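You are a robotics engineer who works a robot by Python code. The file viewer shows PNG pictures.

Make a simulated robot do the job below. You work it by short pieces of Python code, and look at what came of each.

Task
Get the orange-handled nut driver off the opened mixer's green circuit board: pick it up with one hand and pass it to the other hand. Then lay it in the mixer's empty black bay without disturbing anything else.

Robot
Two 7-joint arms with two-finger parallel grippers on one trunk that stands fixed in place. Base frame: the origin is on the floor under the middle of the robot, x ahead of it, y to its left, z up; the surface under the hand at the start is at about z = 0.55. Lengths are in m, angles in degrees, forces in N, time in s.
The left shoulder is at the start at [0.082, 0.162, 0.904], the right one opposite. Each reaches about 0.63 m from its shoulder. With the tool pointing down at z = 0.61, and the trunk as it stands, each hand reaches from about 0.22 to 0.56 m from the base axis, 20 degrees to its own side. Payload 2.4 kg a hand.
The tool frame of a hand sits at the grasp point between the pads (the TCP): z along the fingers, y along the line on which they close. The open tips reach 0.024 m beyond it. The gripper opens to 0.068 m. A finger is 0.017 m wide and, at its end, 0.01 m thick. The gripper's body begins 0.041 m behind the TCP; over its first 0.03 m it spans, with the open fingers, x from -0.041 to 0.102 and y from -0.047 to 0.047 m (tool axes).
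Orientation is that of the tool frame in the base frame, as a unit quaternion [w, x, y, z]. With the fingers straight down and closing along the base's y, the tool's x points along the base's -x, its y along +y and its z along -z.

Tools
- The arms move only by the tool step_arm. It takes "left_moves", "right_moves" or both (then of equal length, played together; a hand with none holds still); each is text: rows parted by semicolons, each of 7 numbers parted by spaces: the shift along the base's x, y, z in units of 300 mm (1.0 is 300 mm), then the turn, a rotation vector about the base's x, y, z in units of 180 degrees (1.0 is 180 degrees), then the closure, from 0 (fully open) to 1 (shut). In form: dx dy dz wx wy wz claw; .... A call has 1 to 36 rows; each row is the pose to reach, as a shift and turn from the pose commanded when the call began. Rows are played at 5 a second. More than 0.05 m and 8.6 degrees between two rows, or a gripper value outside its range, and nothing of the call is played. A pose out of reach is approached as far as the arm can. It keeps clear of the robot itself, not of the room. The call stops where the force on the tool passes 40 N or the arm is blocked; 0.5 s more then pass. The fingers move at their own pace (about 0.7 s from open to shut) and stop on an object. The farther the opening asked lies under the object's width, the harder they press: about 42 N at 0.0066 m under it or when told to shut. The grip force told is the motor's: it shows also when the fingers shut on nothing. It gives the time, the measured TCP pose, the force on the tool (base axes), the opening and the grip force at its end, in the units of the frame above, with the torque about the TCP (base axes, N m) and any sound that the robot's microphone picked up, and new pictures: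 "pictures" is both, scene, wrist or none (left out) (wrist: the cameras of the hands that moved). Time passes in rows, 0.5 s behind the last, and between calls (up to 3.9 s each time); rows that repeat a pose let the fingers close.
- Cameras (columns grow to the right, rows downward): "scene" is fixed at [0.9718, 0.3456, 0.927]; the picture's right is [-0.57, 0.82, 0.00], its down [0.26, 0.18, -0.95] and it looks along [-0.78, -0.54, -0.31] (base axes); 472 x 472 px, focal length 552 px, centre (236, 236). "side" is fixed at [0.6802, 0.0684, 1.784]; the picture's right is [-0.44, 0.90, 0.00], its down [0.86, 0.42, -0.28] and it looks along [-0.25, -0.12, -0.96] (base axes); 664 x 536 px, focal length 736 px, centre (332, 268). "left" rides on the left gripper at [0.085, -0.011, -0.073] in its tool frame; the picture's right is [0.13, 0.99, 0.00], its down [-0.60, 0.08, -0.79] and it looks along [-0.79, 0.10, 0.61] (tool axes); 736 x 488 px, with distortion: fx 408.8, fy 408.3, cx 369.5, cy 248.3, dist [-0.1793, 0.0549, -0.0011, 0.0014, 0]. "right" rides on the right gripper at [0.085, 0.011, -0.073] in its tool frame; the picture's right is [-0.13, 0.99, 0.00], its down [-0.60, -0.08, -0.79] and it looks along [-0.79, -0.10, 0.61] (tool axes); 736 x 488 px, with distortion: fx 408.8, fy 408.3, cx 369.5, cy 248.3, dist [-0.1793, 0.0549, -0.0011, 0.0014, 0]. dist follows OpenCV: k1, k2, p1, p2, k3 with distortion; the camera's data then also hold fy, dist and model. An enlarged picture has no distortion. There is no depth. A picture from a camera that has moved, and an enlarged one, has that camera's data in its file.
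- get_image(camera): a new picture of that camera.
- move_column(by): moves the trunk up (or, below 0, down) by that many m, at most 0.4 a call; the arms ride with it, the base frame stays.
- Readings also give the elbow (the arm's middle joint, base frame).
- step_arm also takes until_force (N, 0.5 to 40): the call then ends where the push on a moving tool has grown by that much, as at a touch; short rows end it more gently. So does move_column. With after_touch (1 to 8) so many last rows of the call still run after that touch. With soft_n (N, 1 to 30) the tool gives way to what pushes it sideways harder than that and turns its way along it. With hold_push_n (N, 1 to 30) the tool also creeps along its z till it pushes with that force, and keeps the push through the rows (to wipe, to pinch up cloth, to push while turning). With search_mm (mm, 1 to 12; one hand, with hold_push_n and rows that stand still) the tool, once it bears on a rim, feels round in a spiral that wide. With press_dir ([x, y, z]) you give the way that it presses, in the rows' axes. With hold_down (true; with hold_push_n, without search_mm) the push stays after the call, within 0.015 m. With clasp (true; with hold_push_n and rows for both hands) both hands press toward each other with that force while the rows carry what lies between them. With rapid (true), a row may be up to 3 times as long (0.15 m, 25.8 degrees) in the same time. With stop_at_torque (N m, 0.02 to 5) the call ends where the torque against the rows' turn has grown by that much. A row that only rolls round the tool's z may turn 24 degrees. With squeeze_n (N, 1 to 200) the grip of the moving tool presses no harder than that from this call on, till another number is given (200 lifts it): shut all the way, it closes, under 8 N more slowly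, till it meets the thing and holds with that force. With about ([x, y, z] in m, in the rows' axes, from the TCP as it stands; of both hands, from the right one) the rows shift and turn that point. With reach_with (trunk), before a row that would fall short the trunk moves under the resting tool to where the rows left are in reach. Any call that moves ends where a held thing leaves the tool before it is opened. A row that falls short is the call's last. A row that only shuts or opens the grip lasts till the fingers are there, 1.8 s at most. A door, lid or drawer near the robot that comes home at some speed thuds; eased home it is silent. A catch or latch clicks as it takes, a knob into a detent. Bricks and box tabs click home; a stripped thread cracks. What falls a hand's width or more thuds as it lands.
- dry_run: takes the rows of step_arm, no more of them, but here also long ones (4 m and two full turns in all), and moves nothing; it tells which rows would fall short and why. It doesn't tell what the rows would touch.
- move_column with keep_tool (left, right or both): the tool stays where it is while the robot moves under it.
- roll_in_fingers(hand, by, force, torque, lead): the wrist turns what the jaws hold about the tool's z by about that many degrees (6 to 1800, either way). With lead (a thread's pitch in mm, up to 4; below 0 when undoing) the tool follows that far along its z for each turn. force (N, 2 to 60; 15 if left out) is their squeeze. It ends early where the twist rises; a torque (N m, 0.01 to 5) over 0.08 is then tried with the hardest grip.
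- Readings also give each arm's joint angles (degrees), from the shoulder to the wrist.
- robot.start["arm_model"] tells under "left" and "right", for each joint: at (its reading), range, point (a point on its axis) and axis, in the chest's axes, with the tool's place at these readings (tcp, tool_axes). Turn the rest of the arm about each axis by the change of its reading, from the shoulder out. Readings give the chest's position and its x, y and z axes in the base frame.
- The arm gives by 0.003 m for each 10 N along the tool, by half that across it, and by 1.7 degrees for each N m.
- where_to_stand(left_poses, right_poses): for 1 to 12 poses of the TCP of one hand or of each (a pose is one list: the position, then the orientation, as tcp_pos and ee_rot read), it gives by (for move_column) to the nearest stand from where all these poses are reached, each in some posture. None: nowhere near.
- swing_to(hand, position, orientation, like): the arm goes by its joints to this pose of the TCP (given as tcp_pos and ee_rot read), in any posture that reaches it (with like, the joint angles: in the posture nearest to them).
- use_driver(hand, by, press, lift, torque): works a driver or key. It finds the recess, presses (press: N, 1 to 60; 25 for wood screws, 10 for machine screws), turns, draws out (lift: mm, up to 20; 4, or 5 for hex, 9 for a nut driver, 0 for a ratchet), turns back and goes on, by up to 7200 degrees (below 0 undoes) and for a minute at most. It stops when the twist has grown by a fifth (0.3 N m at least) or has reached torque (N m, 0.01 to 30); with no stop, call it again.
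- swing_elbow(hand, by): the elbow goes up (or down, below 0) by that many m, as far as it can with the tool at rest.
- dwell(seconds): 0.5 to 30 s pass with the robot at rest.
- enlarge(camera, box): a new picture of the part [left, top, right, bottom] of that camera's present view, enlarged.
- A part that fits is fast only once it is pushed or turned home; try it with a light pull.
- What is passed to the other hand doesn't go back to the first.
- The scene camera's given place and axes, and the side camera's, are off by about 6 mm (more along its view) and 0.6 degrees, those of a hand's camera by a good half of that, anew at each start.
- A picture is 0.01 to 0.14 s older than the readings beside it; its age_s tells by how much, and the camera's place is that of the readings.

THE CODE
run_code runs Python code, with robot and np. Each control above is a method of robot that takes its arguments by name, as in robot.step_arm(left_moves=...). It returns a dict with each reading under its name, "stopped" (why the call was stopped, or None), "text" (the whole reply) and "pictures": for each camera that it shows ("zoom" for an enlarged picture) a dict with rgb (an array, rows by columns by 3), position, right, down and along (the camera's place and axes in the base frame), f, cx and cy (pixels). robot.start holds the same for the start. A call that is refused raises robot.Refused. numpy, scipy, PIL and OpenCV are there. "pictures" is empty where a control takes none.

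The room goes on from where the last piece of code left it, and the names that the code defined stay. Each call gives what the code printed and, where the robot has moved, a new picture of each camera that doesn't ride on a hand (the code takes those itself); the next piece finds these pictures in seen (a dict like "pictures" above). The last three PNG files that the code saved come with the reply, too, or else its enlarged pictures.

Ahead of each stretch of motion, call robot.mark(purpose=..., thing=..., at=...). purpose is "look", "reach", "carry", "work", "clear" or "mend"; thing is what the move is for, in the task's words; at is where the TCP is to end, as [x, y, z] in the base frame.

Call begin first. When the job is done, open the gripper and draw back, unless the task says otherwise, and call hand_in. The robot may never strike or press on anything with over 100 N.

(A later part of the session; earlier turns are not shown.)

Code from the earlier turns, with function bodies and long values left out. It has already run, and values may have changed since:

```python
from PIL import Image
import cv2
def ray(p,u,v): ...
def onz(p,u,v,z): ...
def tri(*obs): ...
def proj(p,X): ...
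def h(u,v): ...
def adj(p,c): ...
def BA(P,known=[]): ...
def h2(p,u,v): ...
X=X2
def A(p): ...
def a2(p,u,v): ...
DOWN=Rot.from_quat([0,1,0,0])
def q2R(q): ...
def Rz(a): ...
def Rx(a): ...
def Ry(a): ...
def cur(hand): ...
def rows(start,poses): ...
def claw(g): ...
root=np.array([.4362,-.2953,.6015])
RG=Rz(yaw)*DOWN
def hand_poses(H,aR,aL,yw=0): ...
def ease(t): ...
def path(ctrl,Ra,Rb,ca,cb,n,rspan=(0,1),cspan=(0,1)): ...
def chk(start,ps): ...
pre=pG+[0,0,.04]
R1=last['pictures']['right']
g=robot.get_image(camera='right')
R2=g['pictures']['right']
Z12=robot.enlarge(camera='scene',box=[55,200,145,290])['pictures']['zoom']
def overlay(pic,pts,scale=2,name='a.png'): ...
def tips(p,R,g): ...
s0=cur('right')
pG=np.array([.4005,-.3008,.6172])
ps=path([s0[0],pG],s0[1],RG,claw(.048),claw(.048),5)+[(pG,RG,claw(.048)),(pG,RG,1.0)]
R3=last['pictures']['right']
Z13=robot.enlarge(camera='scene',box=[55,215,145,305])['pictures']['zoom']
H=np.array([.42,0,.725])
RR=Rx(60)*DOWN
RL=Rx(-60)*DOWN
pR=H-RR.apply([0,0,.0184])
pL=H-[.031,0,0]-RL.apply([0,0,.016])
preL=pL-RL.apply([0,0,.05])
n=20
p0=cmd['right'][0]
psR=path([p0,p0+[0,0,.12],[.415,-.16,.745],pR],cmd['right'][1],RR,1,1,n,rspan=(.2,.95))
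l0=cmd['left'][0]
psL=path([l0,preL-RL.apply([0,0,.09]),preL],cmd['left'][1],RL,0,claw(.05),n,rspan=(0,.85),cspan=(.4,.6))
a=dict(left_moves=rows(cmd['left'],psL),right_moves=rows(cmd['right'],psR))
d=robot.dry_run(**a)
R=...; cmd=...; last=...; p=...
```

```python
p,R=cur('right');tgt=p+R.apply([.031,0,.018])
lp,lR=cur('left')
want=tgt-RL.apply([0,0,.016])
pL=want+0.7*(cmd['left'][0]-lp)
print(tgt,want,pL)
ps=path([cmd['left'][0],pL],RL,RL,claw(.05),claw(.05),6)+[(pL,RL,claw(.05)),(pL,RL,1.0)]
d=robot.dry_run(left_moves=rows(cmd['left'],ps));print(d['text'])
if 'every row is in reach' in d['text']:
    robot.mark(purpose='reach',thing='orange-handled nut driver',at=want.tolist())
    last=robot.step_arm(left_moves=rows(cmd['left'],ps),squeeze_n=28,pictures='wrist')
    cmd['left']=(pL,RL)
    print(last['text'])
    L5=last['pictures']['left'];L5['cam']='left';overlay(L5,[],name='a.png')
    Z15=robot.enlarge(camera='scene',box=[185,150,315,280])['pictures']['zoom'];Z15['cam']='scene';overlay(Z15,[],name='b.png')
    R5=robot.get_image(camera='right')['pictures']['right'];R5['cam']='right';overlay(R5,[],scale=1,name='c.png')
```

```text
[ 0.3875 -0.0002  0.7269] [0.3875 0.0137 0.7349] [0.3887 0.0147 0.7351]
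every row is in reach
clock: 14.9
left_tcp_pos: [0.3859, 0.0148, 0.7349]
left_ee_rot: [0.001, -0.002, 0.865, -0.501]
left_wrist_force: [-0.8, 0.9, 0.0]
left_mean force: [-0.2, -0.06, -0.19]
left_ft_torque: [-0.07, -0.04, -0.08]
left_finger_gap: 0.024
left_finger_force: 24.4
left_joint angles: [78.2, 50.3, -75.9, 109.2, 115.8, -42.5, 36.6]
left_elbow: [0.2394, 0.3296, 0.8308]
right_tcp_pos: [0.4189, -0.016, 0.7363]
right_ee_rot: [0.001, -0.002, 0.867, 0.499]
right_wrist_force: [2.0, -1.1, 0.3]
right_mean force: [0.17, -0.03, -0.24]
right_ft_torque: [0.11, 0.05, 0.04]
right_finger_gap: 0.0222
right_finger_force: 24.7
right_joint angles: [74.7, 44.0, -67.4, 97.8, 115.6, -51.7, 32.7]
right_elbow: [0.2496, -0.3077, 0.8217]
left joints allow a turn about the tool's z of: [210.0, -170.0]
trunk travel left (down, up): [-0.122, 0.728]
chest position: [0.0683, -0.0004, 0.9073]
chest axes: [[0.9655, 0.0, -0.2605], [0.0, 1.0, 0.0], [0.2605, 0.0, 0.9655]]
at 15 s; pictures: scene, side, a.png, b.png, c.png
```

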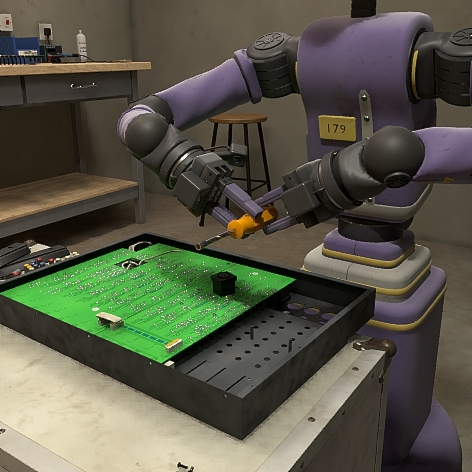

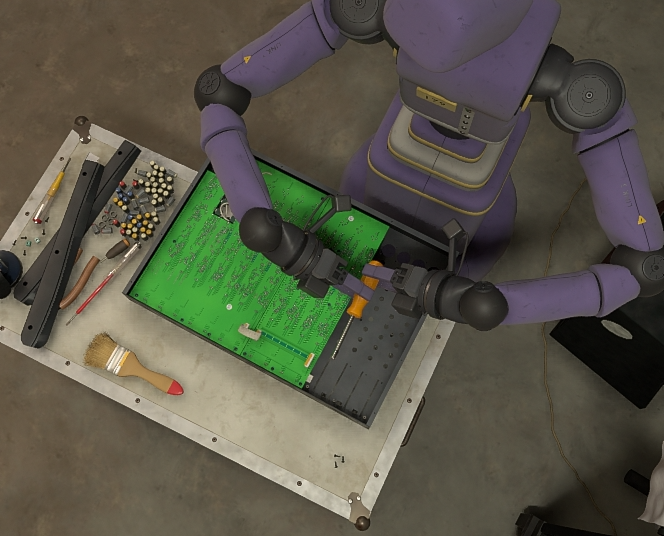

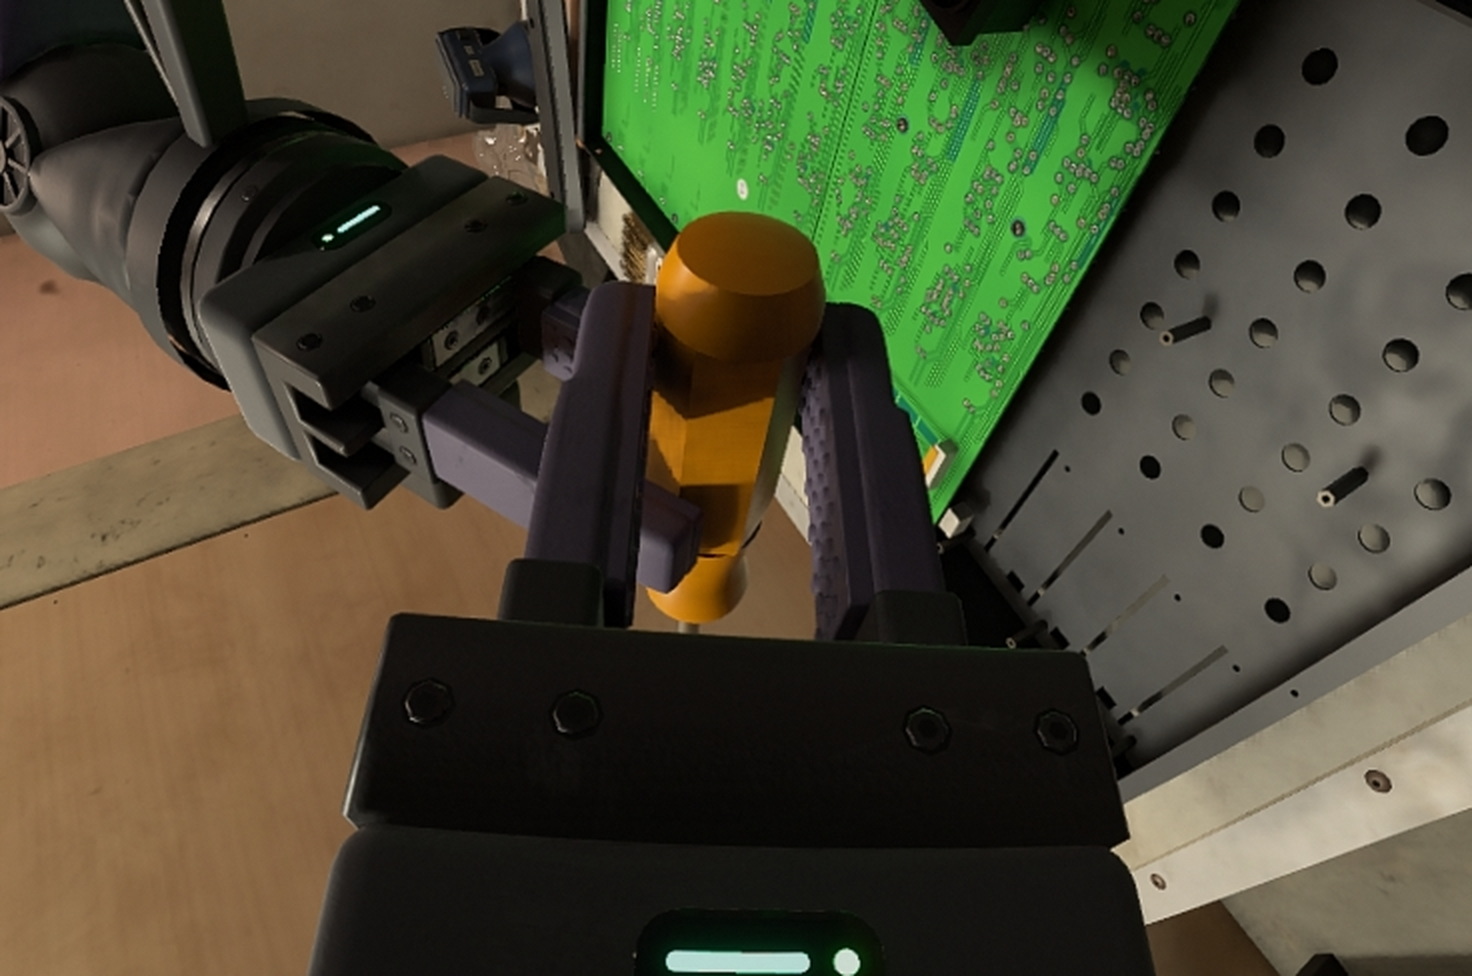

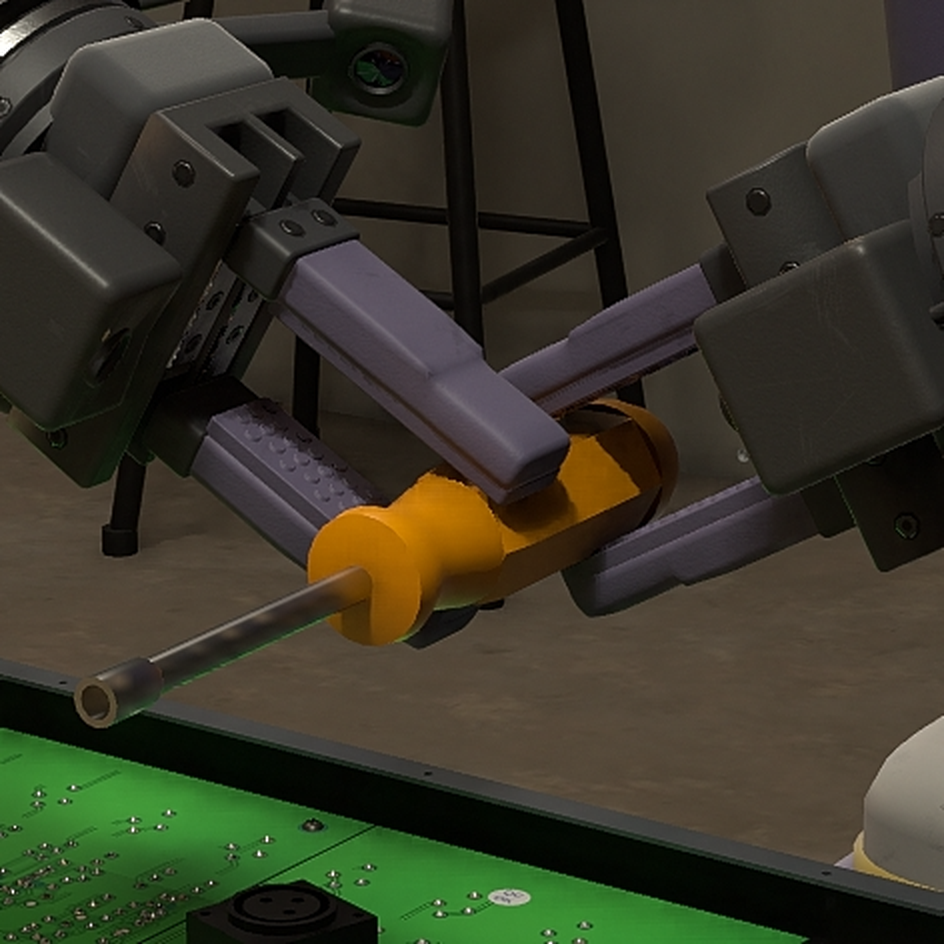

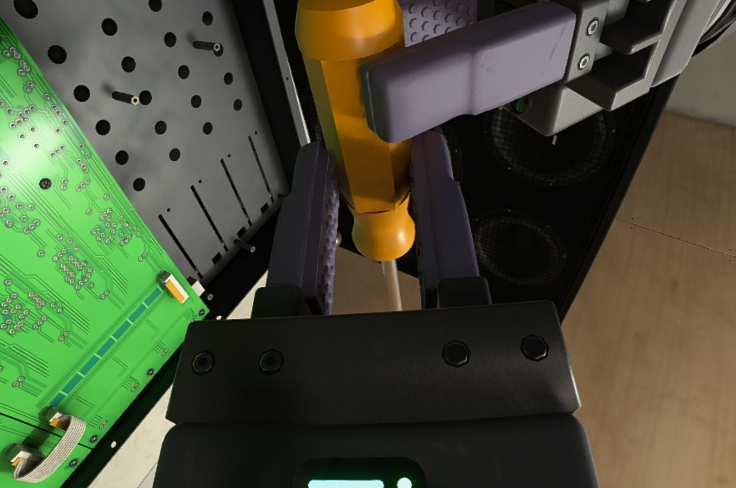

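```python
back=pR-RR.apply([0,0,.13])+[0,-.01,-.01]
ps=[(pR,RR,claw(.05))]+path([pR,pR-RR.apply([0,0,.06]),back],RR,RR,claw(.05),0,8,cspan=(.4,.7))
print(chk(cmd['right'],ps),robot.dry_run(right_moves=rows(cmd['right'],ps))['text'])
robot.mark(purpose='clear',thing='orange-handled nut driver',at=back.tolist())
last=robot.step_arm(right_moves=rows(cmd['right'],ps))
cmd['right']=(back,RR)
print(last['stopped'],last['right_tcp_pos'],last['right_finger_gap'],last['left_finger_gap'],last['left_finger_force'])
if last['stopped'] is None and last['left_finger_gap']>.018:
    RP=Rz(-2.4)*DOWN
    pP=np.array([.388,.034,.597]);above=pP+[0,0,.032]
    ps=path([pL,[.388,.034,.715],above+[0,0,.04],above],RL,RP,1,1,15,rspan=(0,.8))
    d=robot.dry_run(left_moves=rows(cmd['left'],ps));print(chk(cmd['left'],ps),d['text'])
    if 'every row is in reach' in d['text']:
        robot.mark(purpose='carry',thing='orange-handled nut driver',at=pP.tolist())
        last=robot.step_arm(left_moves=rows(cmd['left'],ps),pictures='wrist')
        cmd['left']=(above,RP);print(last['text'])
        p,R=cur('left')
        axis=[p+R.apply([.020-s_,0,.017]) for s_ in (0,.0105,.062,.088,.158)]
        L6=last['pictures']['left'];L6['cam']='left';overlay(L6,axis+[X['post1'],X['post2']],name='a.png')
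        Z16=robot.enlarge(camera='scene',box=[180,250,320,390])['pictures']['zoom'];Z16['cam']='scene';overlay(Z16,axis,name='b.png')
        Z17=robot.enlarge(camera='side',box=[295,260,445,420])['pictures']['zoom'];Z17['cam']='side';overlay(Z17,axis,name='c.png')
```

```text
(np.float64(0.026260181777158532), np.float64(0.0)) every row is in reach
None [0.4195, -0.1386, 0.7908] 0.0681 0.024 24.1
(np.float64(0.012217200710413066), np.float64(7.770202645181397)) every row is in reach
clock: 22.1
left_tcp_pos: [0.3859, 0.0352, 0.631]
left_ee_rot: [-0.001, 0.019, 1.0, 0.0]
left_wrist_force: [-0.5, -0.7, 0.2]
left_ft_torque: [0.0, 0.08, 0.01]
left_finger_gap: 0.024
left_finger_force: 24.4
left_joint angles: [96.5, 23.6, -104.6, 98.2, 79.3, -73.4, 75.0]
left_elbow: [0.3106, 0.2346, 0.8676]
right_tcp_pos: [0.4195, -0.1389, 0.7907]
right_ee_rot: [-0.001, -0.001, 0.866, 0.5]
right_wrist_force: [-0.2, 0.5, 0.0]
right_ft_torque: [-0.01, 0.02, 0.04]
right_finger_gap: 0.0681
right_finger_force: 0.2
right_joint angles: [75.0, 60.5, -55.6, 93.4, 130.3, -71.2, 21.8]
right_elbow: [0.2077, -0.3602, 0.8488]
left joints allow a turn about the tool's z of: [240.0, -100.0]
trunk travel left (down, up): [-0.122, 0.728]
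chest position: [0.0684, -0.0005, 0.9091]
chest axes: [[0.9658, 0.0003, -0.2591], [0.0, 1.0, 0.0012], [0.2591, -0.0012, 0.9658]]
at 22 s; pictures: scene, side, a.png, b.png, c.png
```

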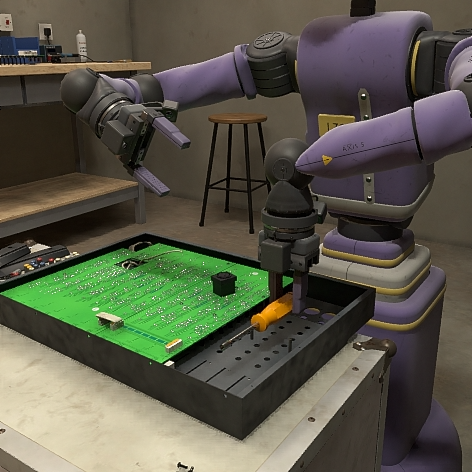

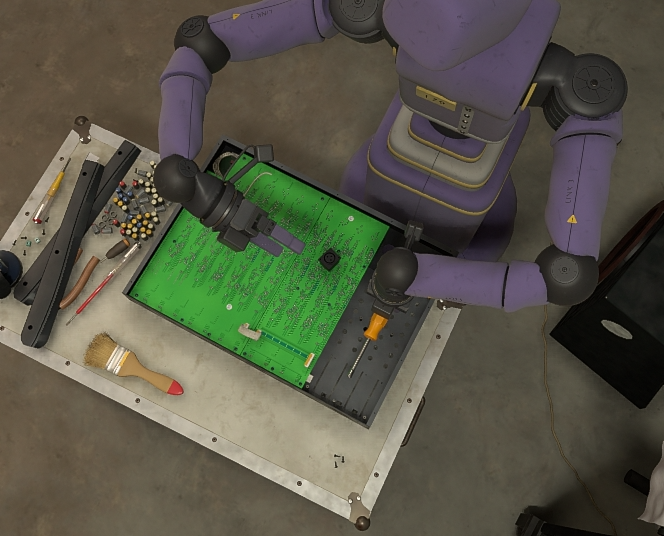

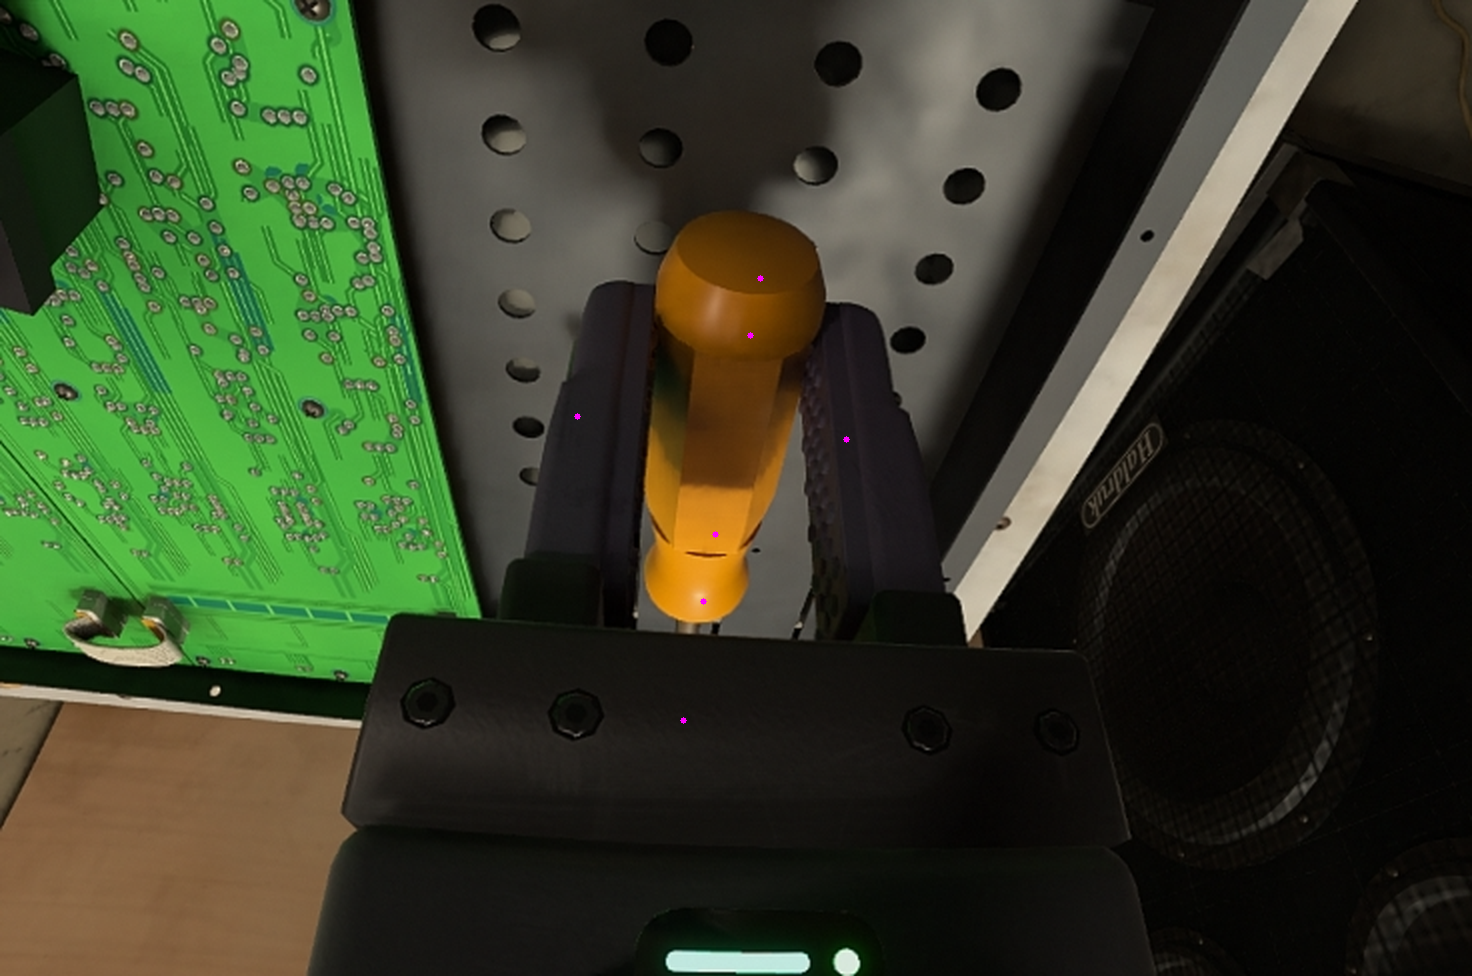

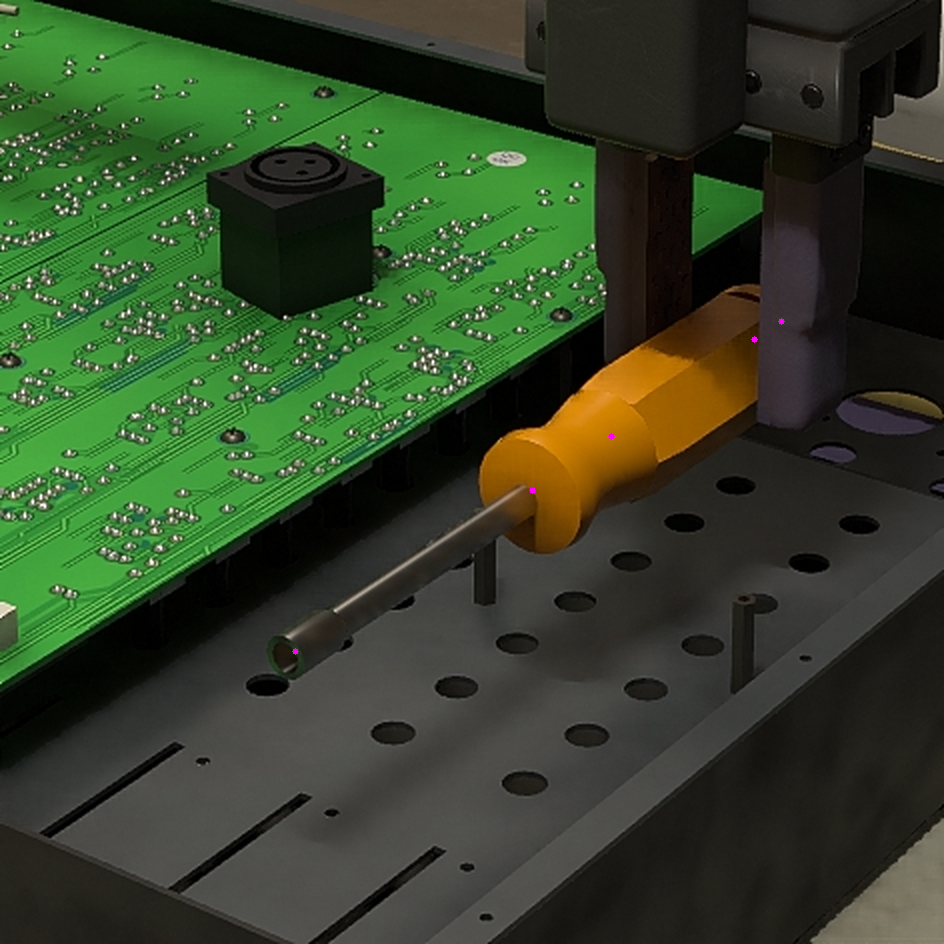

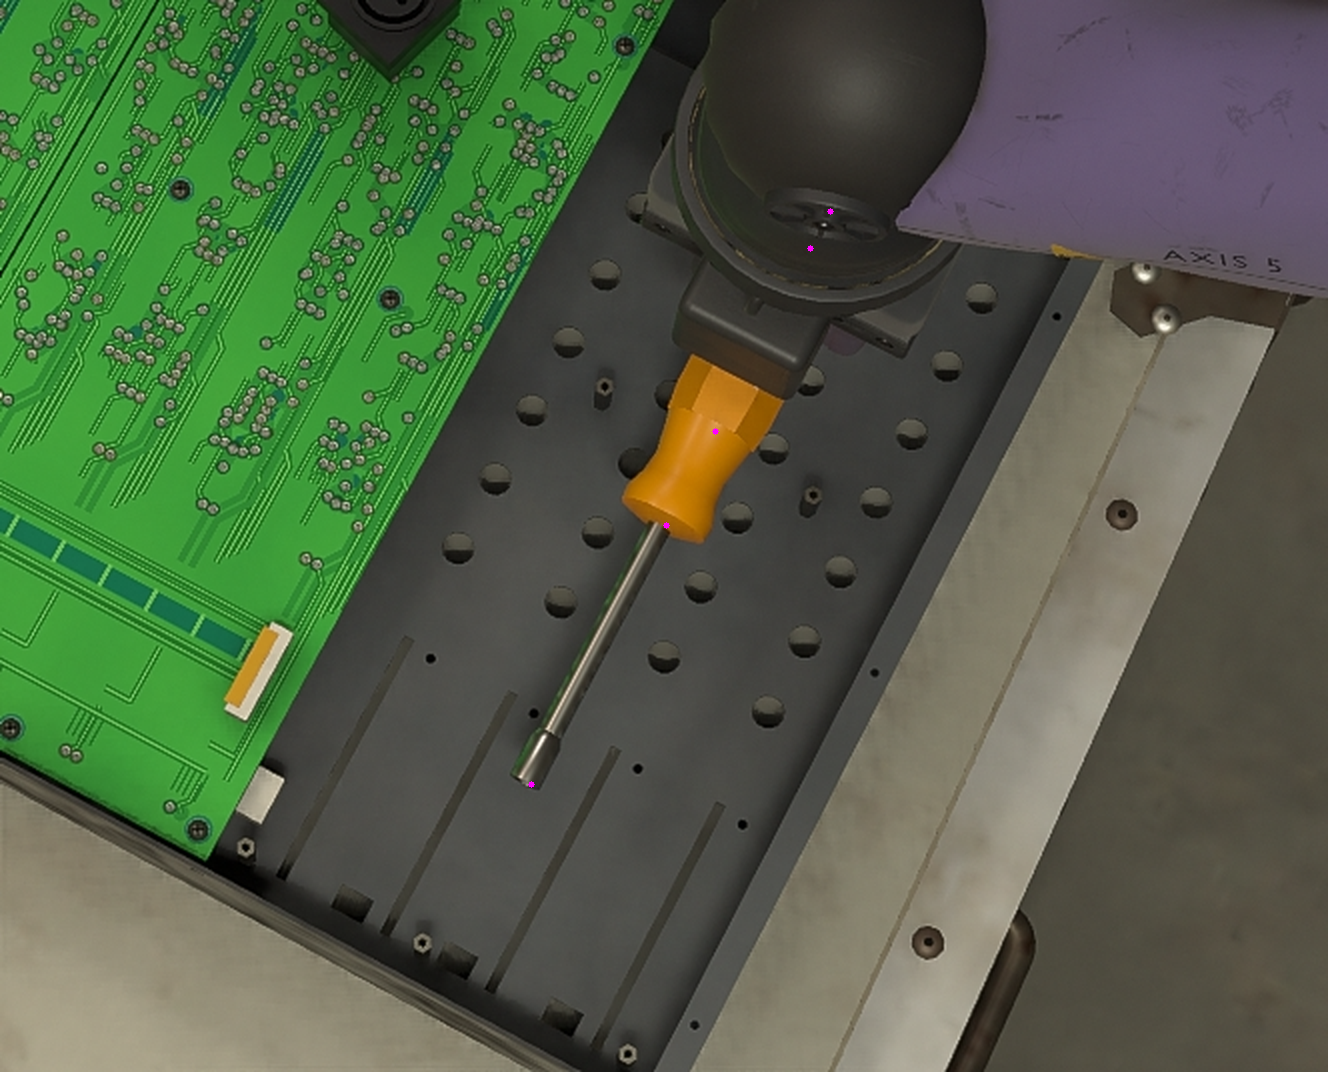

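```python
zs=[.624,.619,.614,.609,.605,.602,.5995,.5975,.596,.5947,.5934,.5921,.5908,.5895]
ps=[(np.array([above[0],above[1],z]),RP,1) for z in zs]
robot.mark(purpose='carry',thing='orange-handled nut driver',at=pP.tolist())
last=robot.step_arm(left_moves=rows(cmd['left'],ps),until_force=3,pictures='wrist')
print(last['text'])
L7=last['pictures']['left'];L7['cam']='left';overlay(L7,[],scale=1,name='a.png')
Z18=robot.enlarge(camera='scene',box=[200,275,320,395])['pictures']['zoom'];Z18['cam']='scene';overlay(Z18,[],name='b.png')
```

```text
clock: 24.4
left_tcp_pos: [0.3854, 0.0341, 0.6]
left_ee_rot: [-0.001, 0.019, 1.0, 0.0]
left_wrist_force: [1.0, -0.3, -0.1]
left_ft_torque: [0.04, 0.03, 0.0]
left_finger_gap: 0.024
left_finger_force: 24.1
left_joint angles: [92.2, 22.0, -106.1, 93.9, 76.0, -70.4, 73.7]
left_elbow: [0.3078, 0.2299, 0.8501]
right_tcp_pos: [0.4195, -0.1389, 0.7907]
right_ee_rot: [-0.001, -0.001, 0.866, 0.5]
right_wrist_force: [-0.3, -0.5, 1.0]
right_ft_torque: [0.01, -0.04, -0.03]
right_finger_gap: 0.0681
right_finger_force: 0.1
right_joint angles: [75.0, 60.5, -55.6, 93.4, 130.3, -71.2, 21.8]
right_elbow: [0.2077, -0.3602, 0.8488]
left joints allow a turn about the tool's z of: [240.0, -100.0]
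trunk travel left (down, up): [-0.123, 0.727]
chest position: [0.0683, -0.0006, 0.9091]
chest axes: [[0.9659, 0.0003, -0.2591], [0.0, 1.0, 0.0013], [0.2591, -0.0012, 0.9659]]
stopped in row 9 (left hand): the force on the tool changed by as much as was asked; the commanded pose now lies on the row's line, as far along as the tool got
at 24 s; pictures: scene, side, a.png, b.png
```

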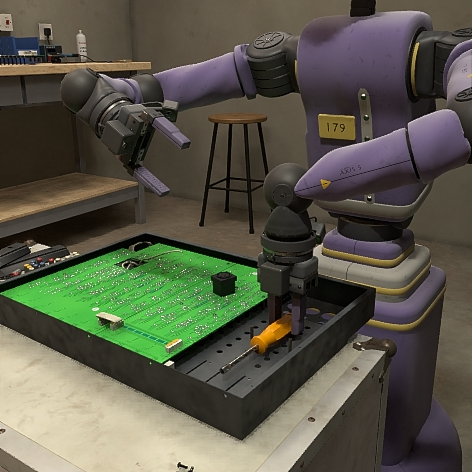

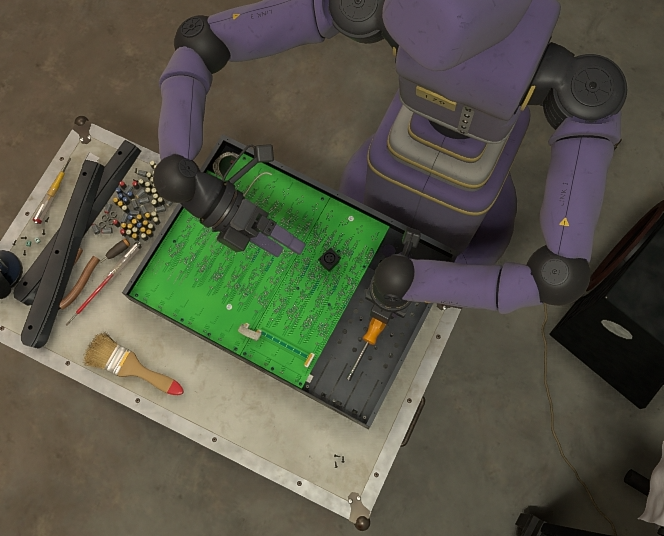

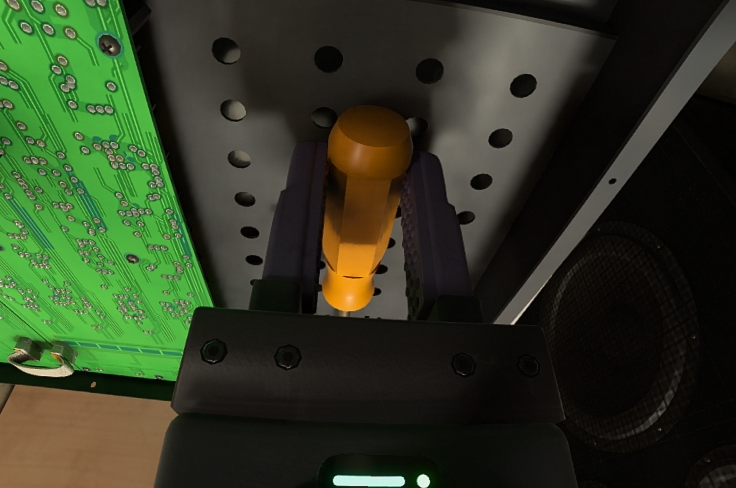

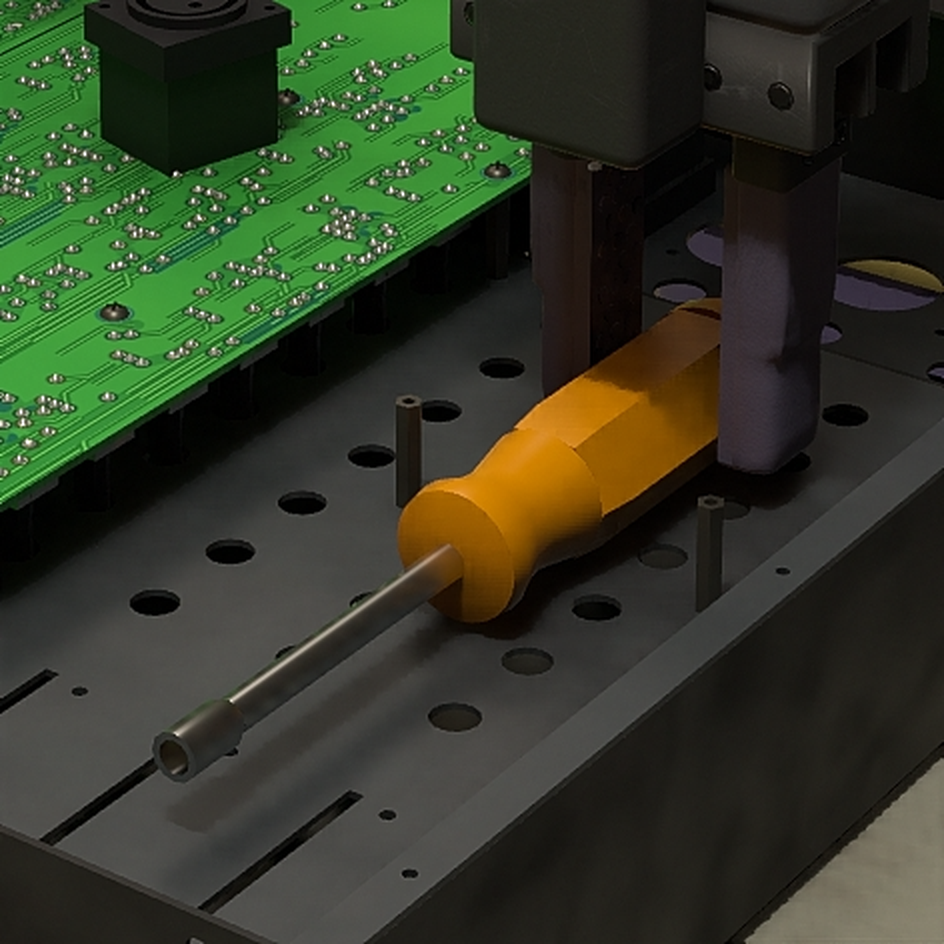

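```python
Z19=robot.enlarge(camera='side',box=[320,290,420,390])['pictures']['zoom'];Z19['cam']='side'
p,R=cur('left')
axis=[p+R.apply([.020-s_,0,.018]) for s_ in (.062,.088,.158)]
overlay(Z19,axis,name='a.png')
for n,(u,v) in dict(root=(453,561),tip=(173,757)).items():
    print(n,[ (onz(*a2(Z18,u,v),z), proj(A(Z19),onz(*a2(Z18,u,v),z))*2+.5) for z in (.580,.582,.584)])
```

```text
root [(array([0.4522, 0.0299, 0.58  ]), array([643.557 , 542.7081])), (array([0.4552, 0.0318, 0.582 ]), array([646.9527, 562.8562])), (array([0.4582, 0.0336, 0.584 ]), array([650.3646, 583.1004]))]
tip [(array([0.5222, 0.0258, 0.58  ]), array([425.3283, 940.7009])), (array([0.5247, 0.0277, 0.582 ]), array([429.5394, 959.7361])), (array([0.5273, 0.0296, 0.584 ]), array([433.7702, 978.8603]))]
at 24 s; pictures: a.png
```

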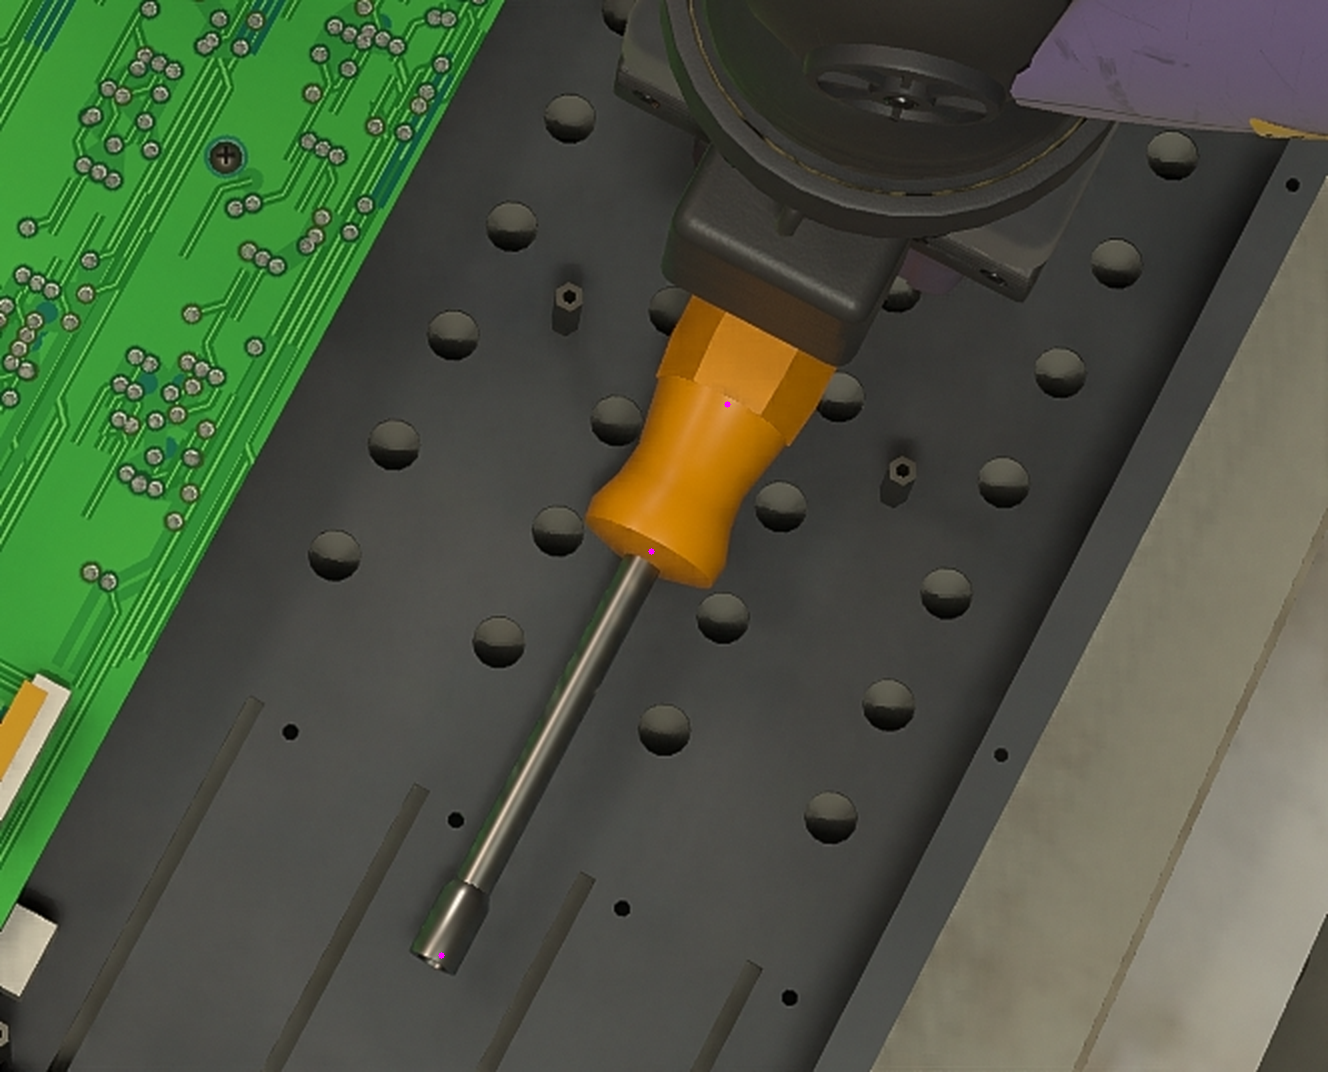

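```python
s0=cur('left');p0=s0[0];up=p0+[0,.06,.17]
ps=[(p0,s0[1],claw(.030)),(p0,s0[1],claw(.044))]+path([p0,p0+[0,0,.07],p0+[0,0,.13],up],s0[1],s0[1],claw(.044),0,11,cspan=(.5,.8))
print(chk(s0,ps),robot.dry_run(left_moves=rows(s0,ps))['text'])
robot.mark(purpose='clear',thing='orange-handled nut driver',at=up.tolist())
last=robot.step_arm(left_moves=rows(s0,ps),pictures='both')
print(last['text'])
Z20=robot.enlarge(camera='scene',box=[150,240,390,450])['pictures']['zoom'];Z20['cam']='scene';overlay(Z20,[],name='a.png')
Z21=robot.enlarge(camera='side',box=[100,140,480,440])['pictures']['zoom'];Z21['cam']='side';overlay(Z21,[],name='b.png')
L8=last['pictures']['left'];L8['cam']='left';overlay(L8,[],scale=1,name='c.png')
```

```text
(np.float64(0.02538920955326482), np.float64(0.0)) every row is in reach
clock: 27.9
left_tcp_pos: [0.3855, 0.0951, 0.7714]
left_ee_rot: [0.002, 0.019, 1.0, -0.002]
left_wrist_force: [-0.1, -0.4, -0.1]
left_ft_torque: [0.02, 0.0, -0.01]
left_finger_gap: 0.0683
left_finger_force: 0.0
left_joint angles: [112.9, 39.7, -92.0, 110.2, 96.7, -90.4, 68.3]
left_elbow: [0.2817, 0.2952, 0.934]
right_tcp_pos: [0.4195, -0.1388, 0.7907]
right_ee_rot: [-0.001, -0.001, 0.866, 0.5]
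right_wrist_force: [0.3, -0.2, -0.1]
right_ft_torque: [-0.04, -0.04, 0.02]
right_finger_gap: 0.0681
right_finger_force: 0.0
right_joint angles: [74.8, 60.5, -55.7, 93.2, 130.3, -71.2, 21.6]
right_elbow: [0.2072, -0.359, 0.8495]
left joints allow a turn about the tool's z of: [240.0, -100.0]
trunk travel left (down, up): [-0.123, 0.727]
chest position: [0.0677, -0.0013, 0.9096]
chest axes: [[0.9661, 0.0002, -0.2583], [0.0, 1.0, 0.0008], [0.2583, -0.0008, 0.9661]]
at 28 s; pictures: scene, side, a.png, b.png, c.png
```

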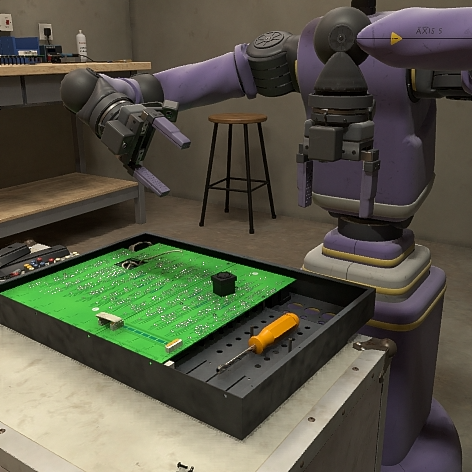

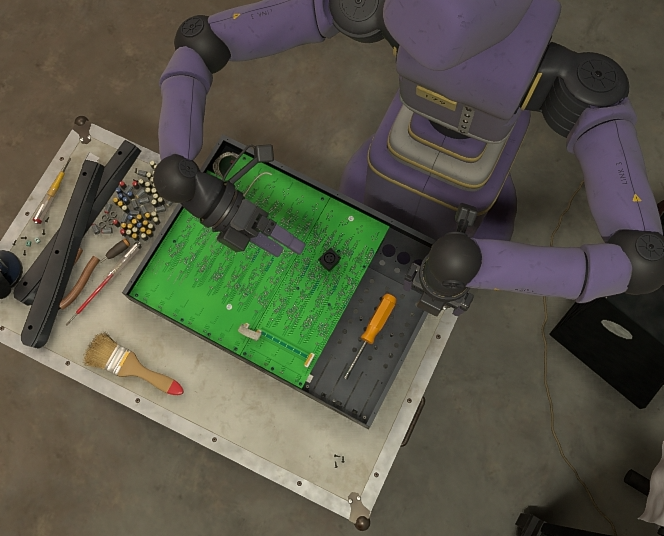

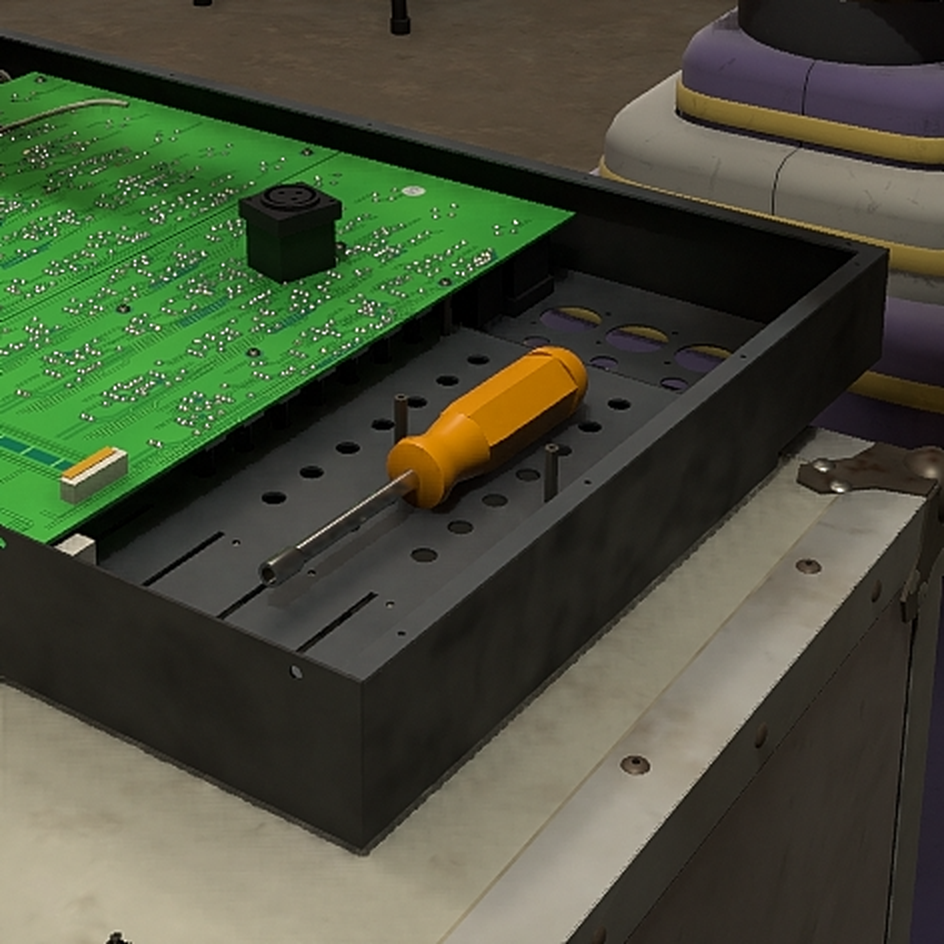

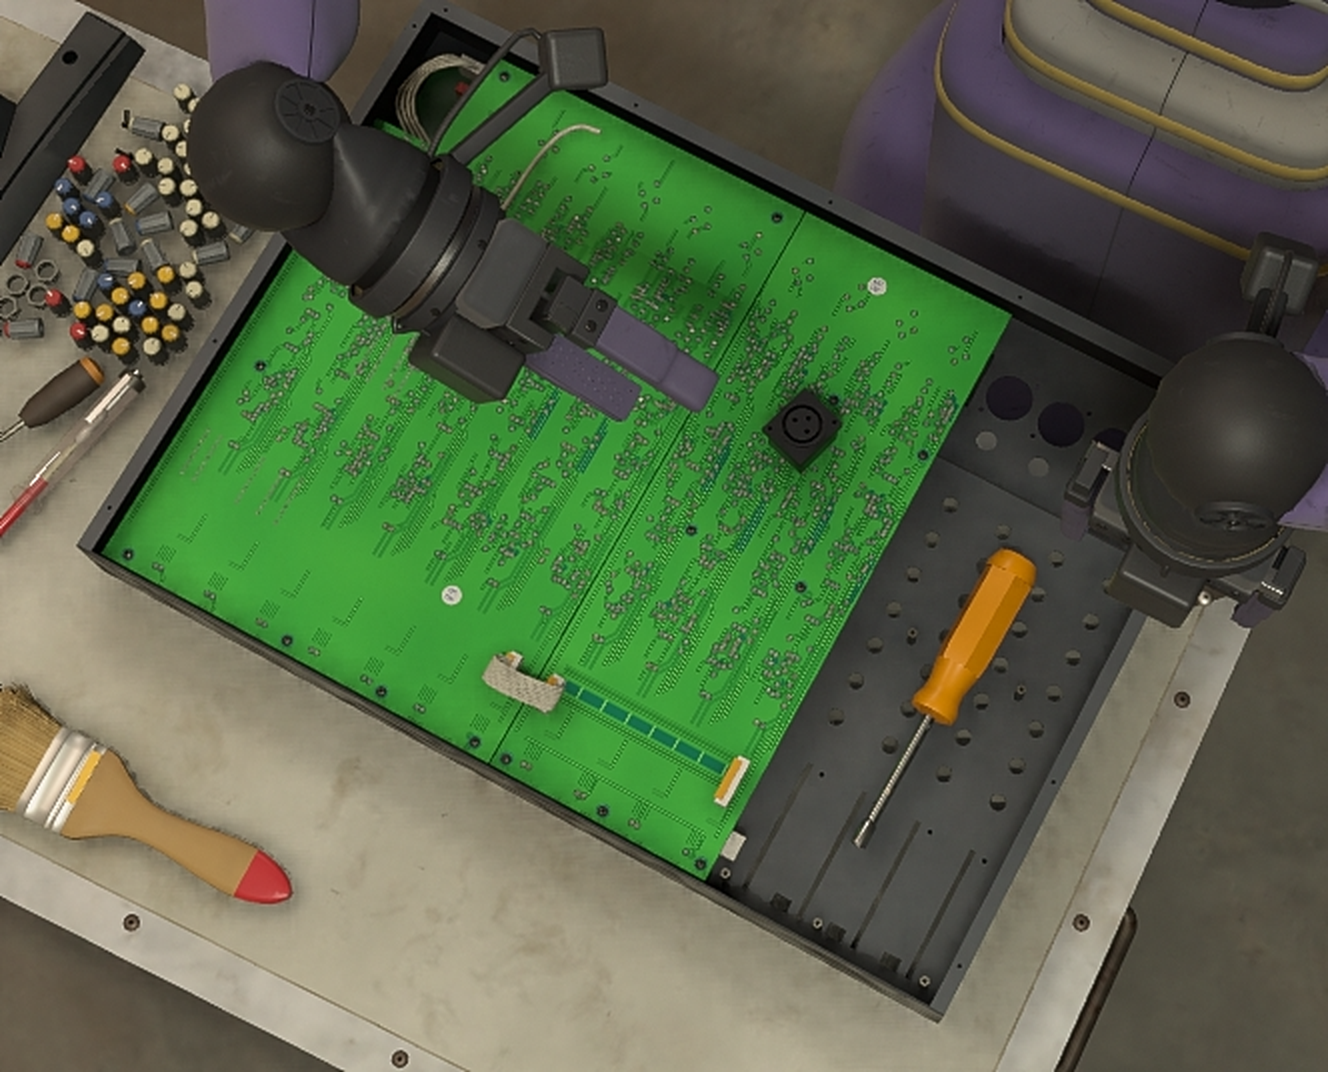

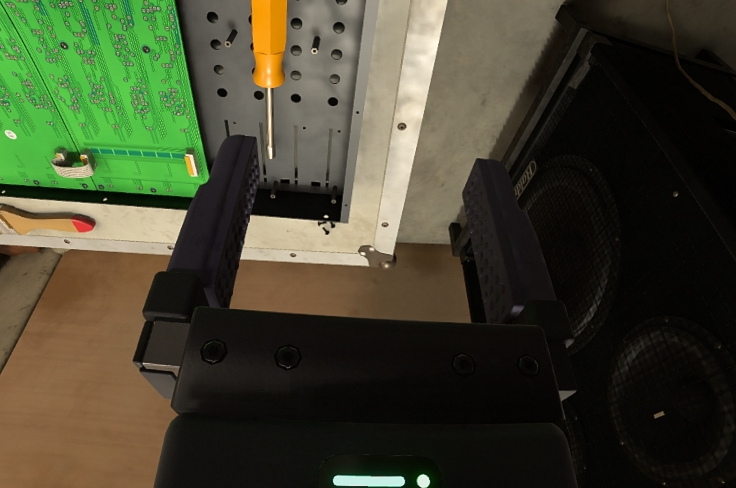

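Request:
hand_in()

```text
Handed in.
```

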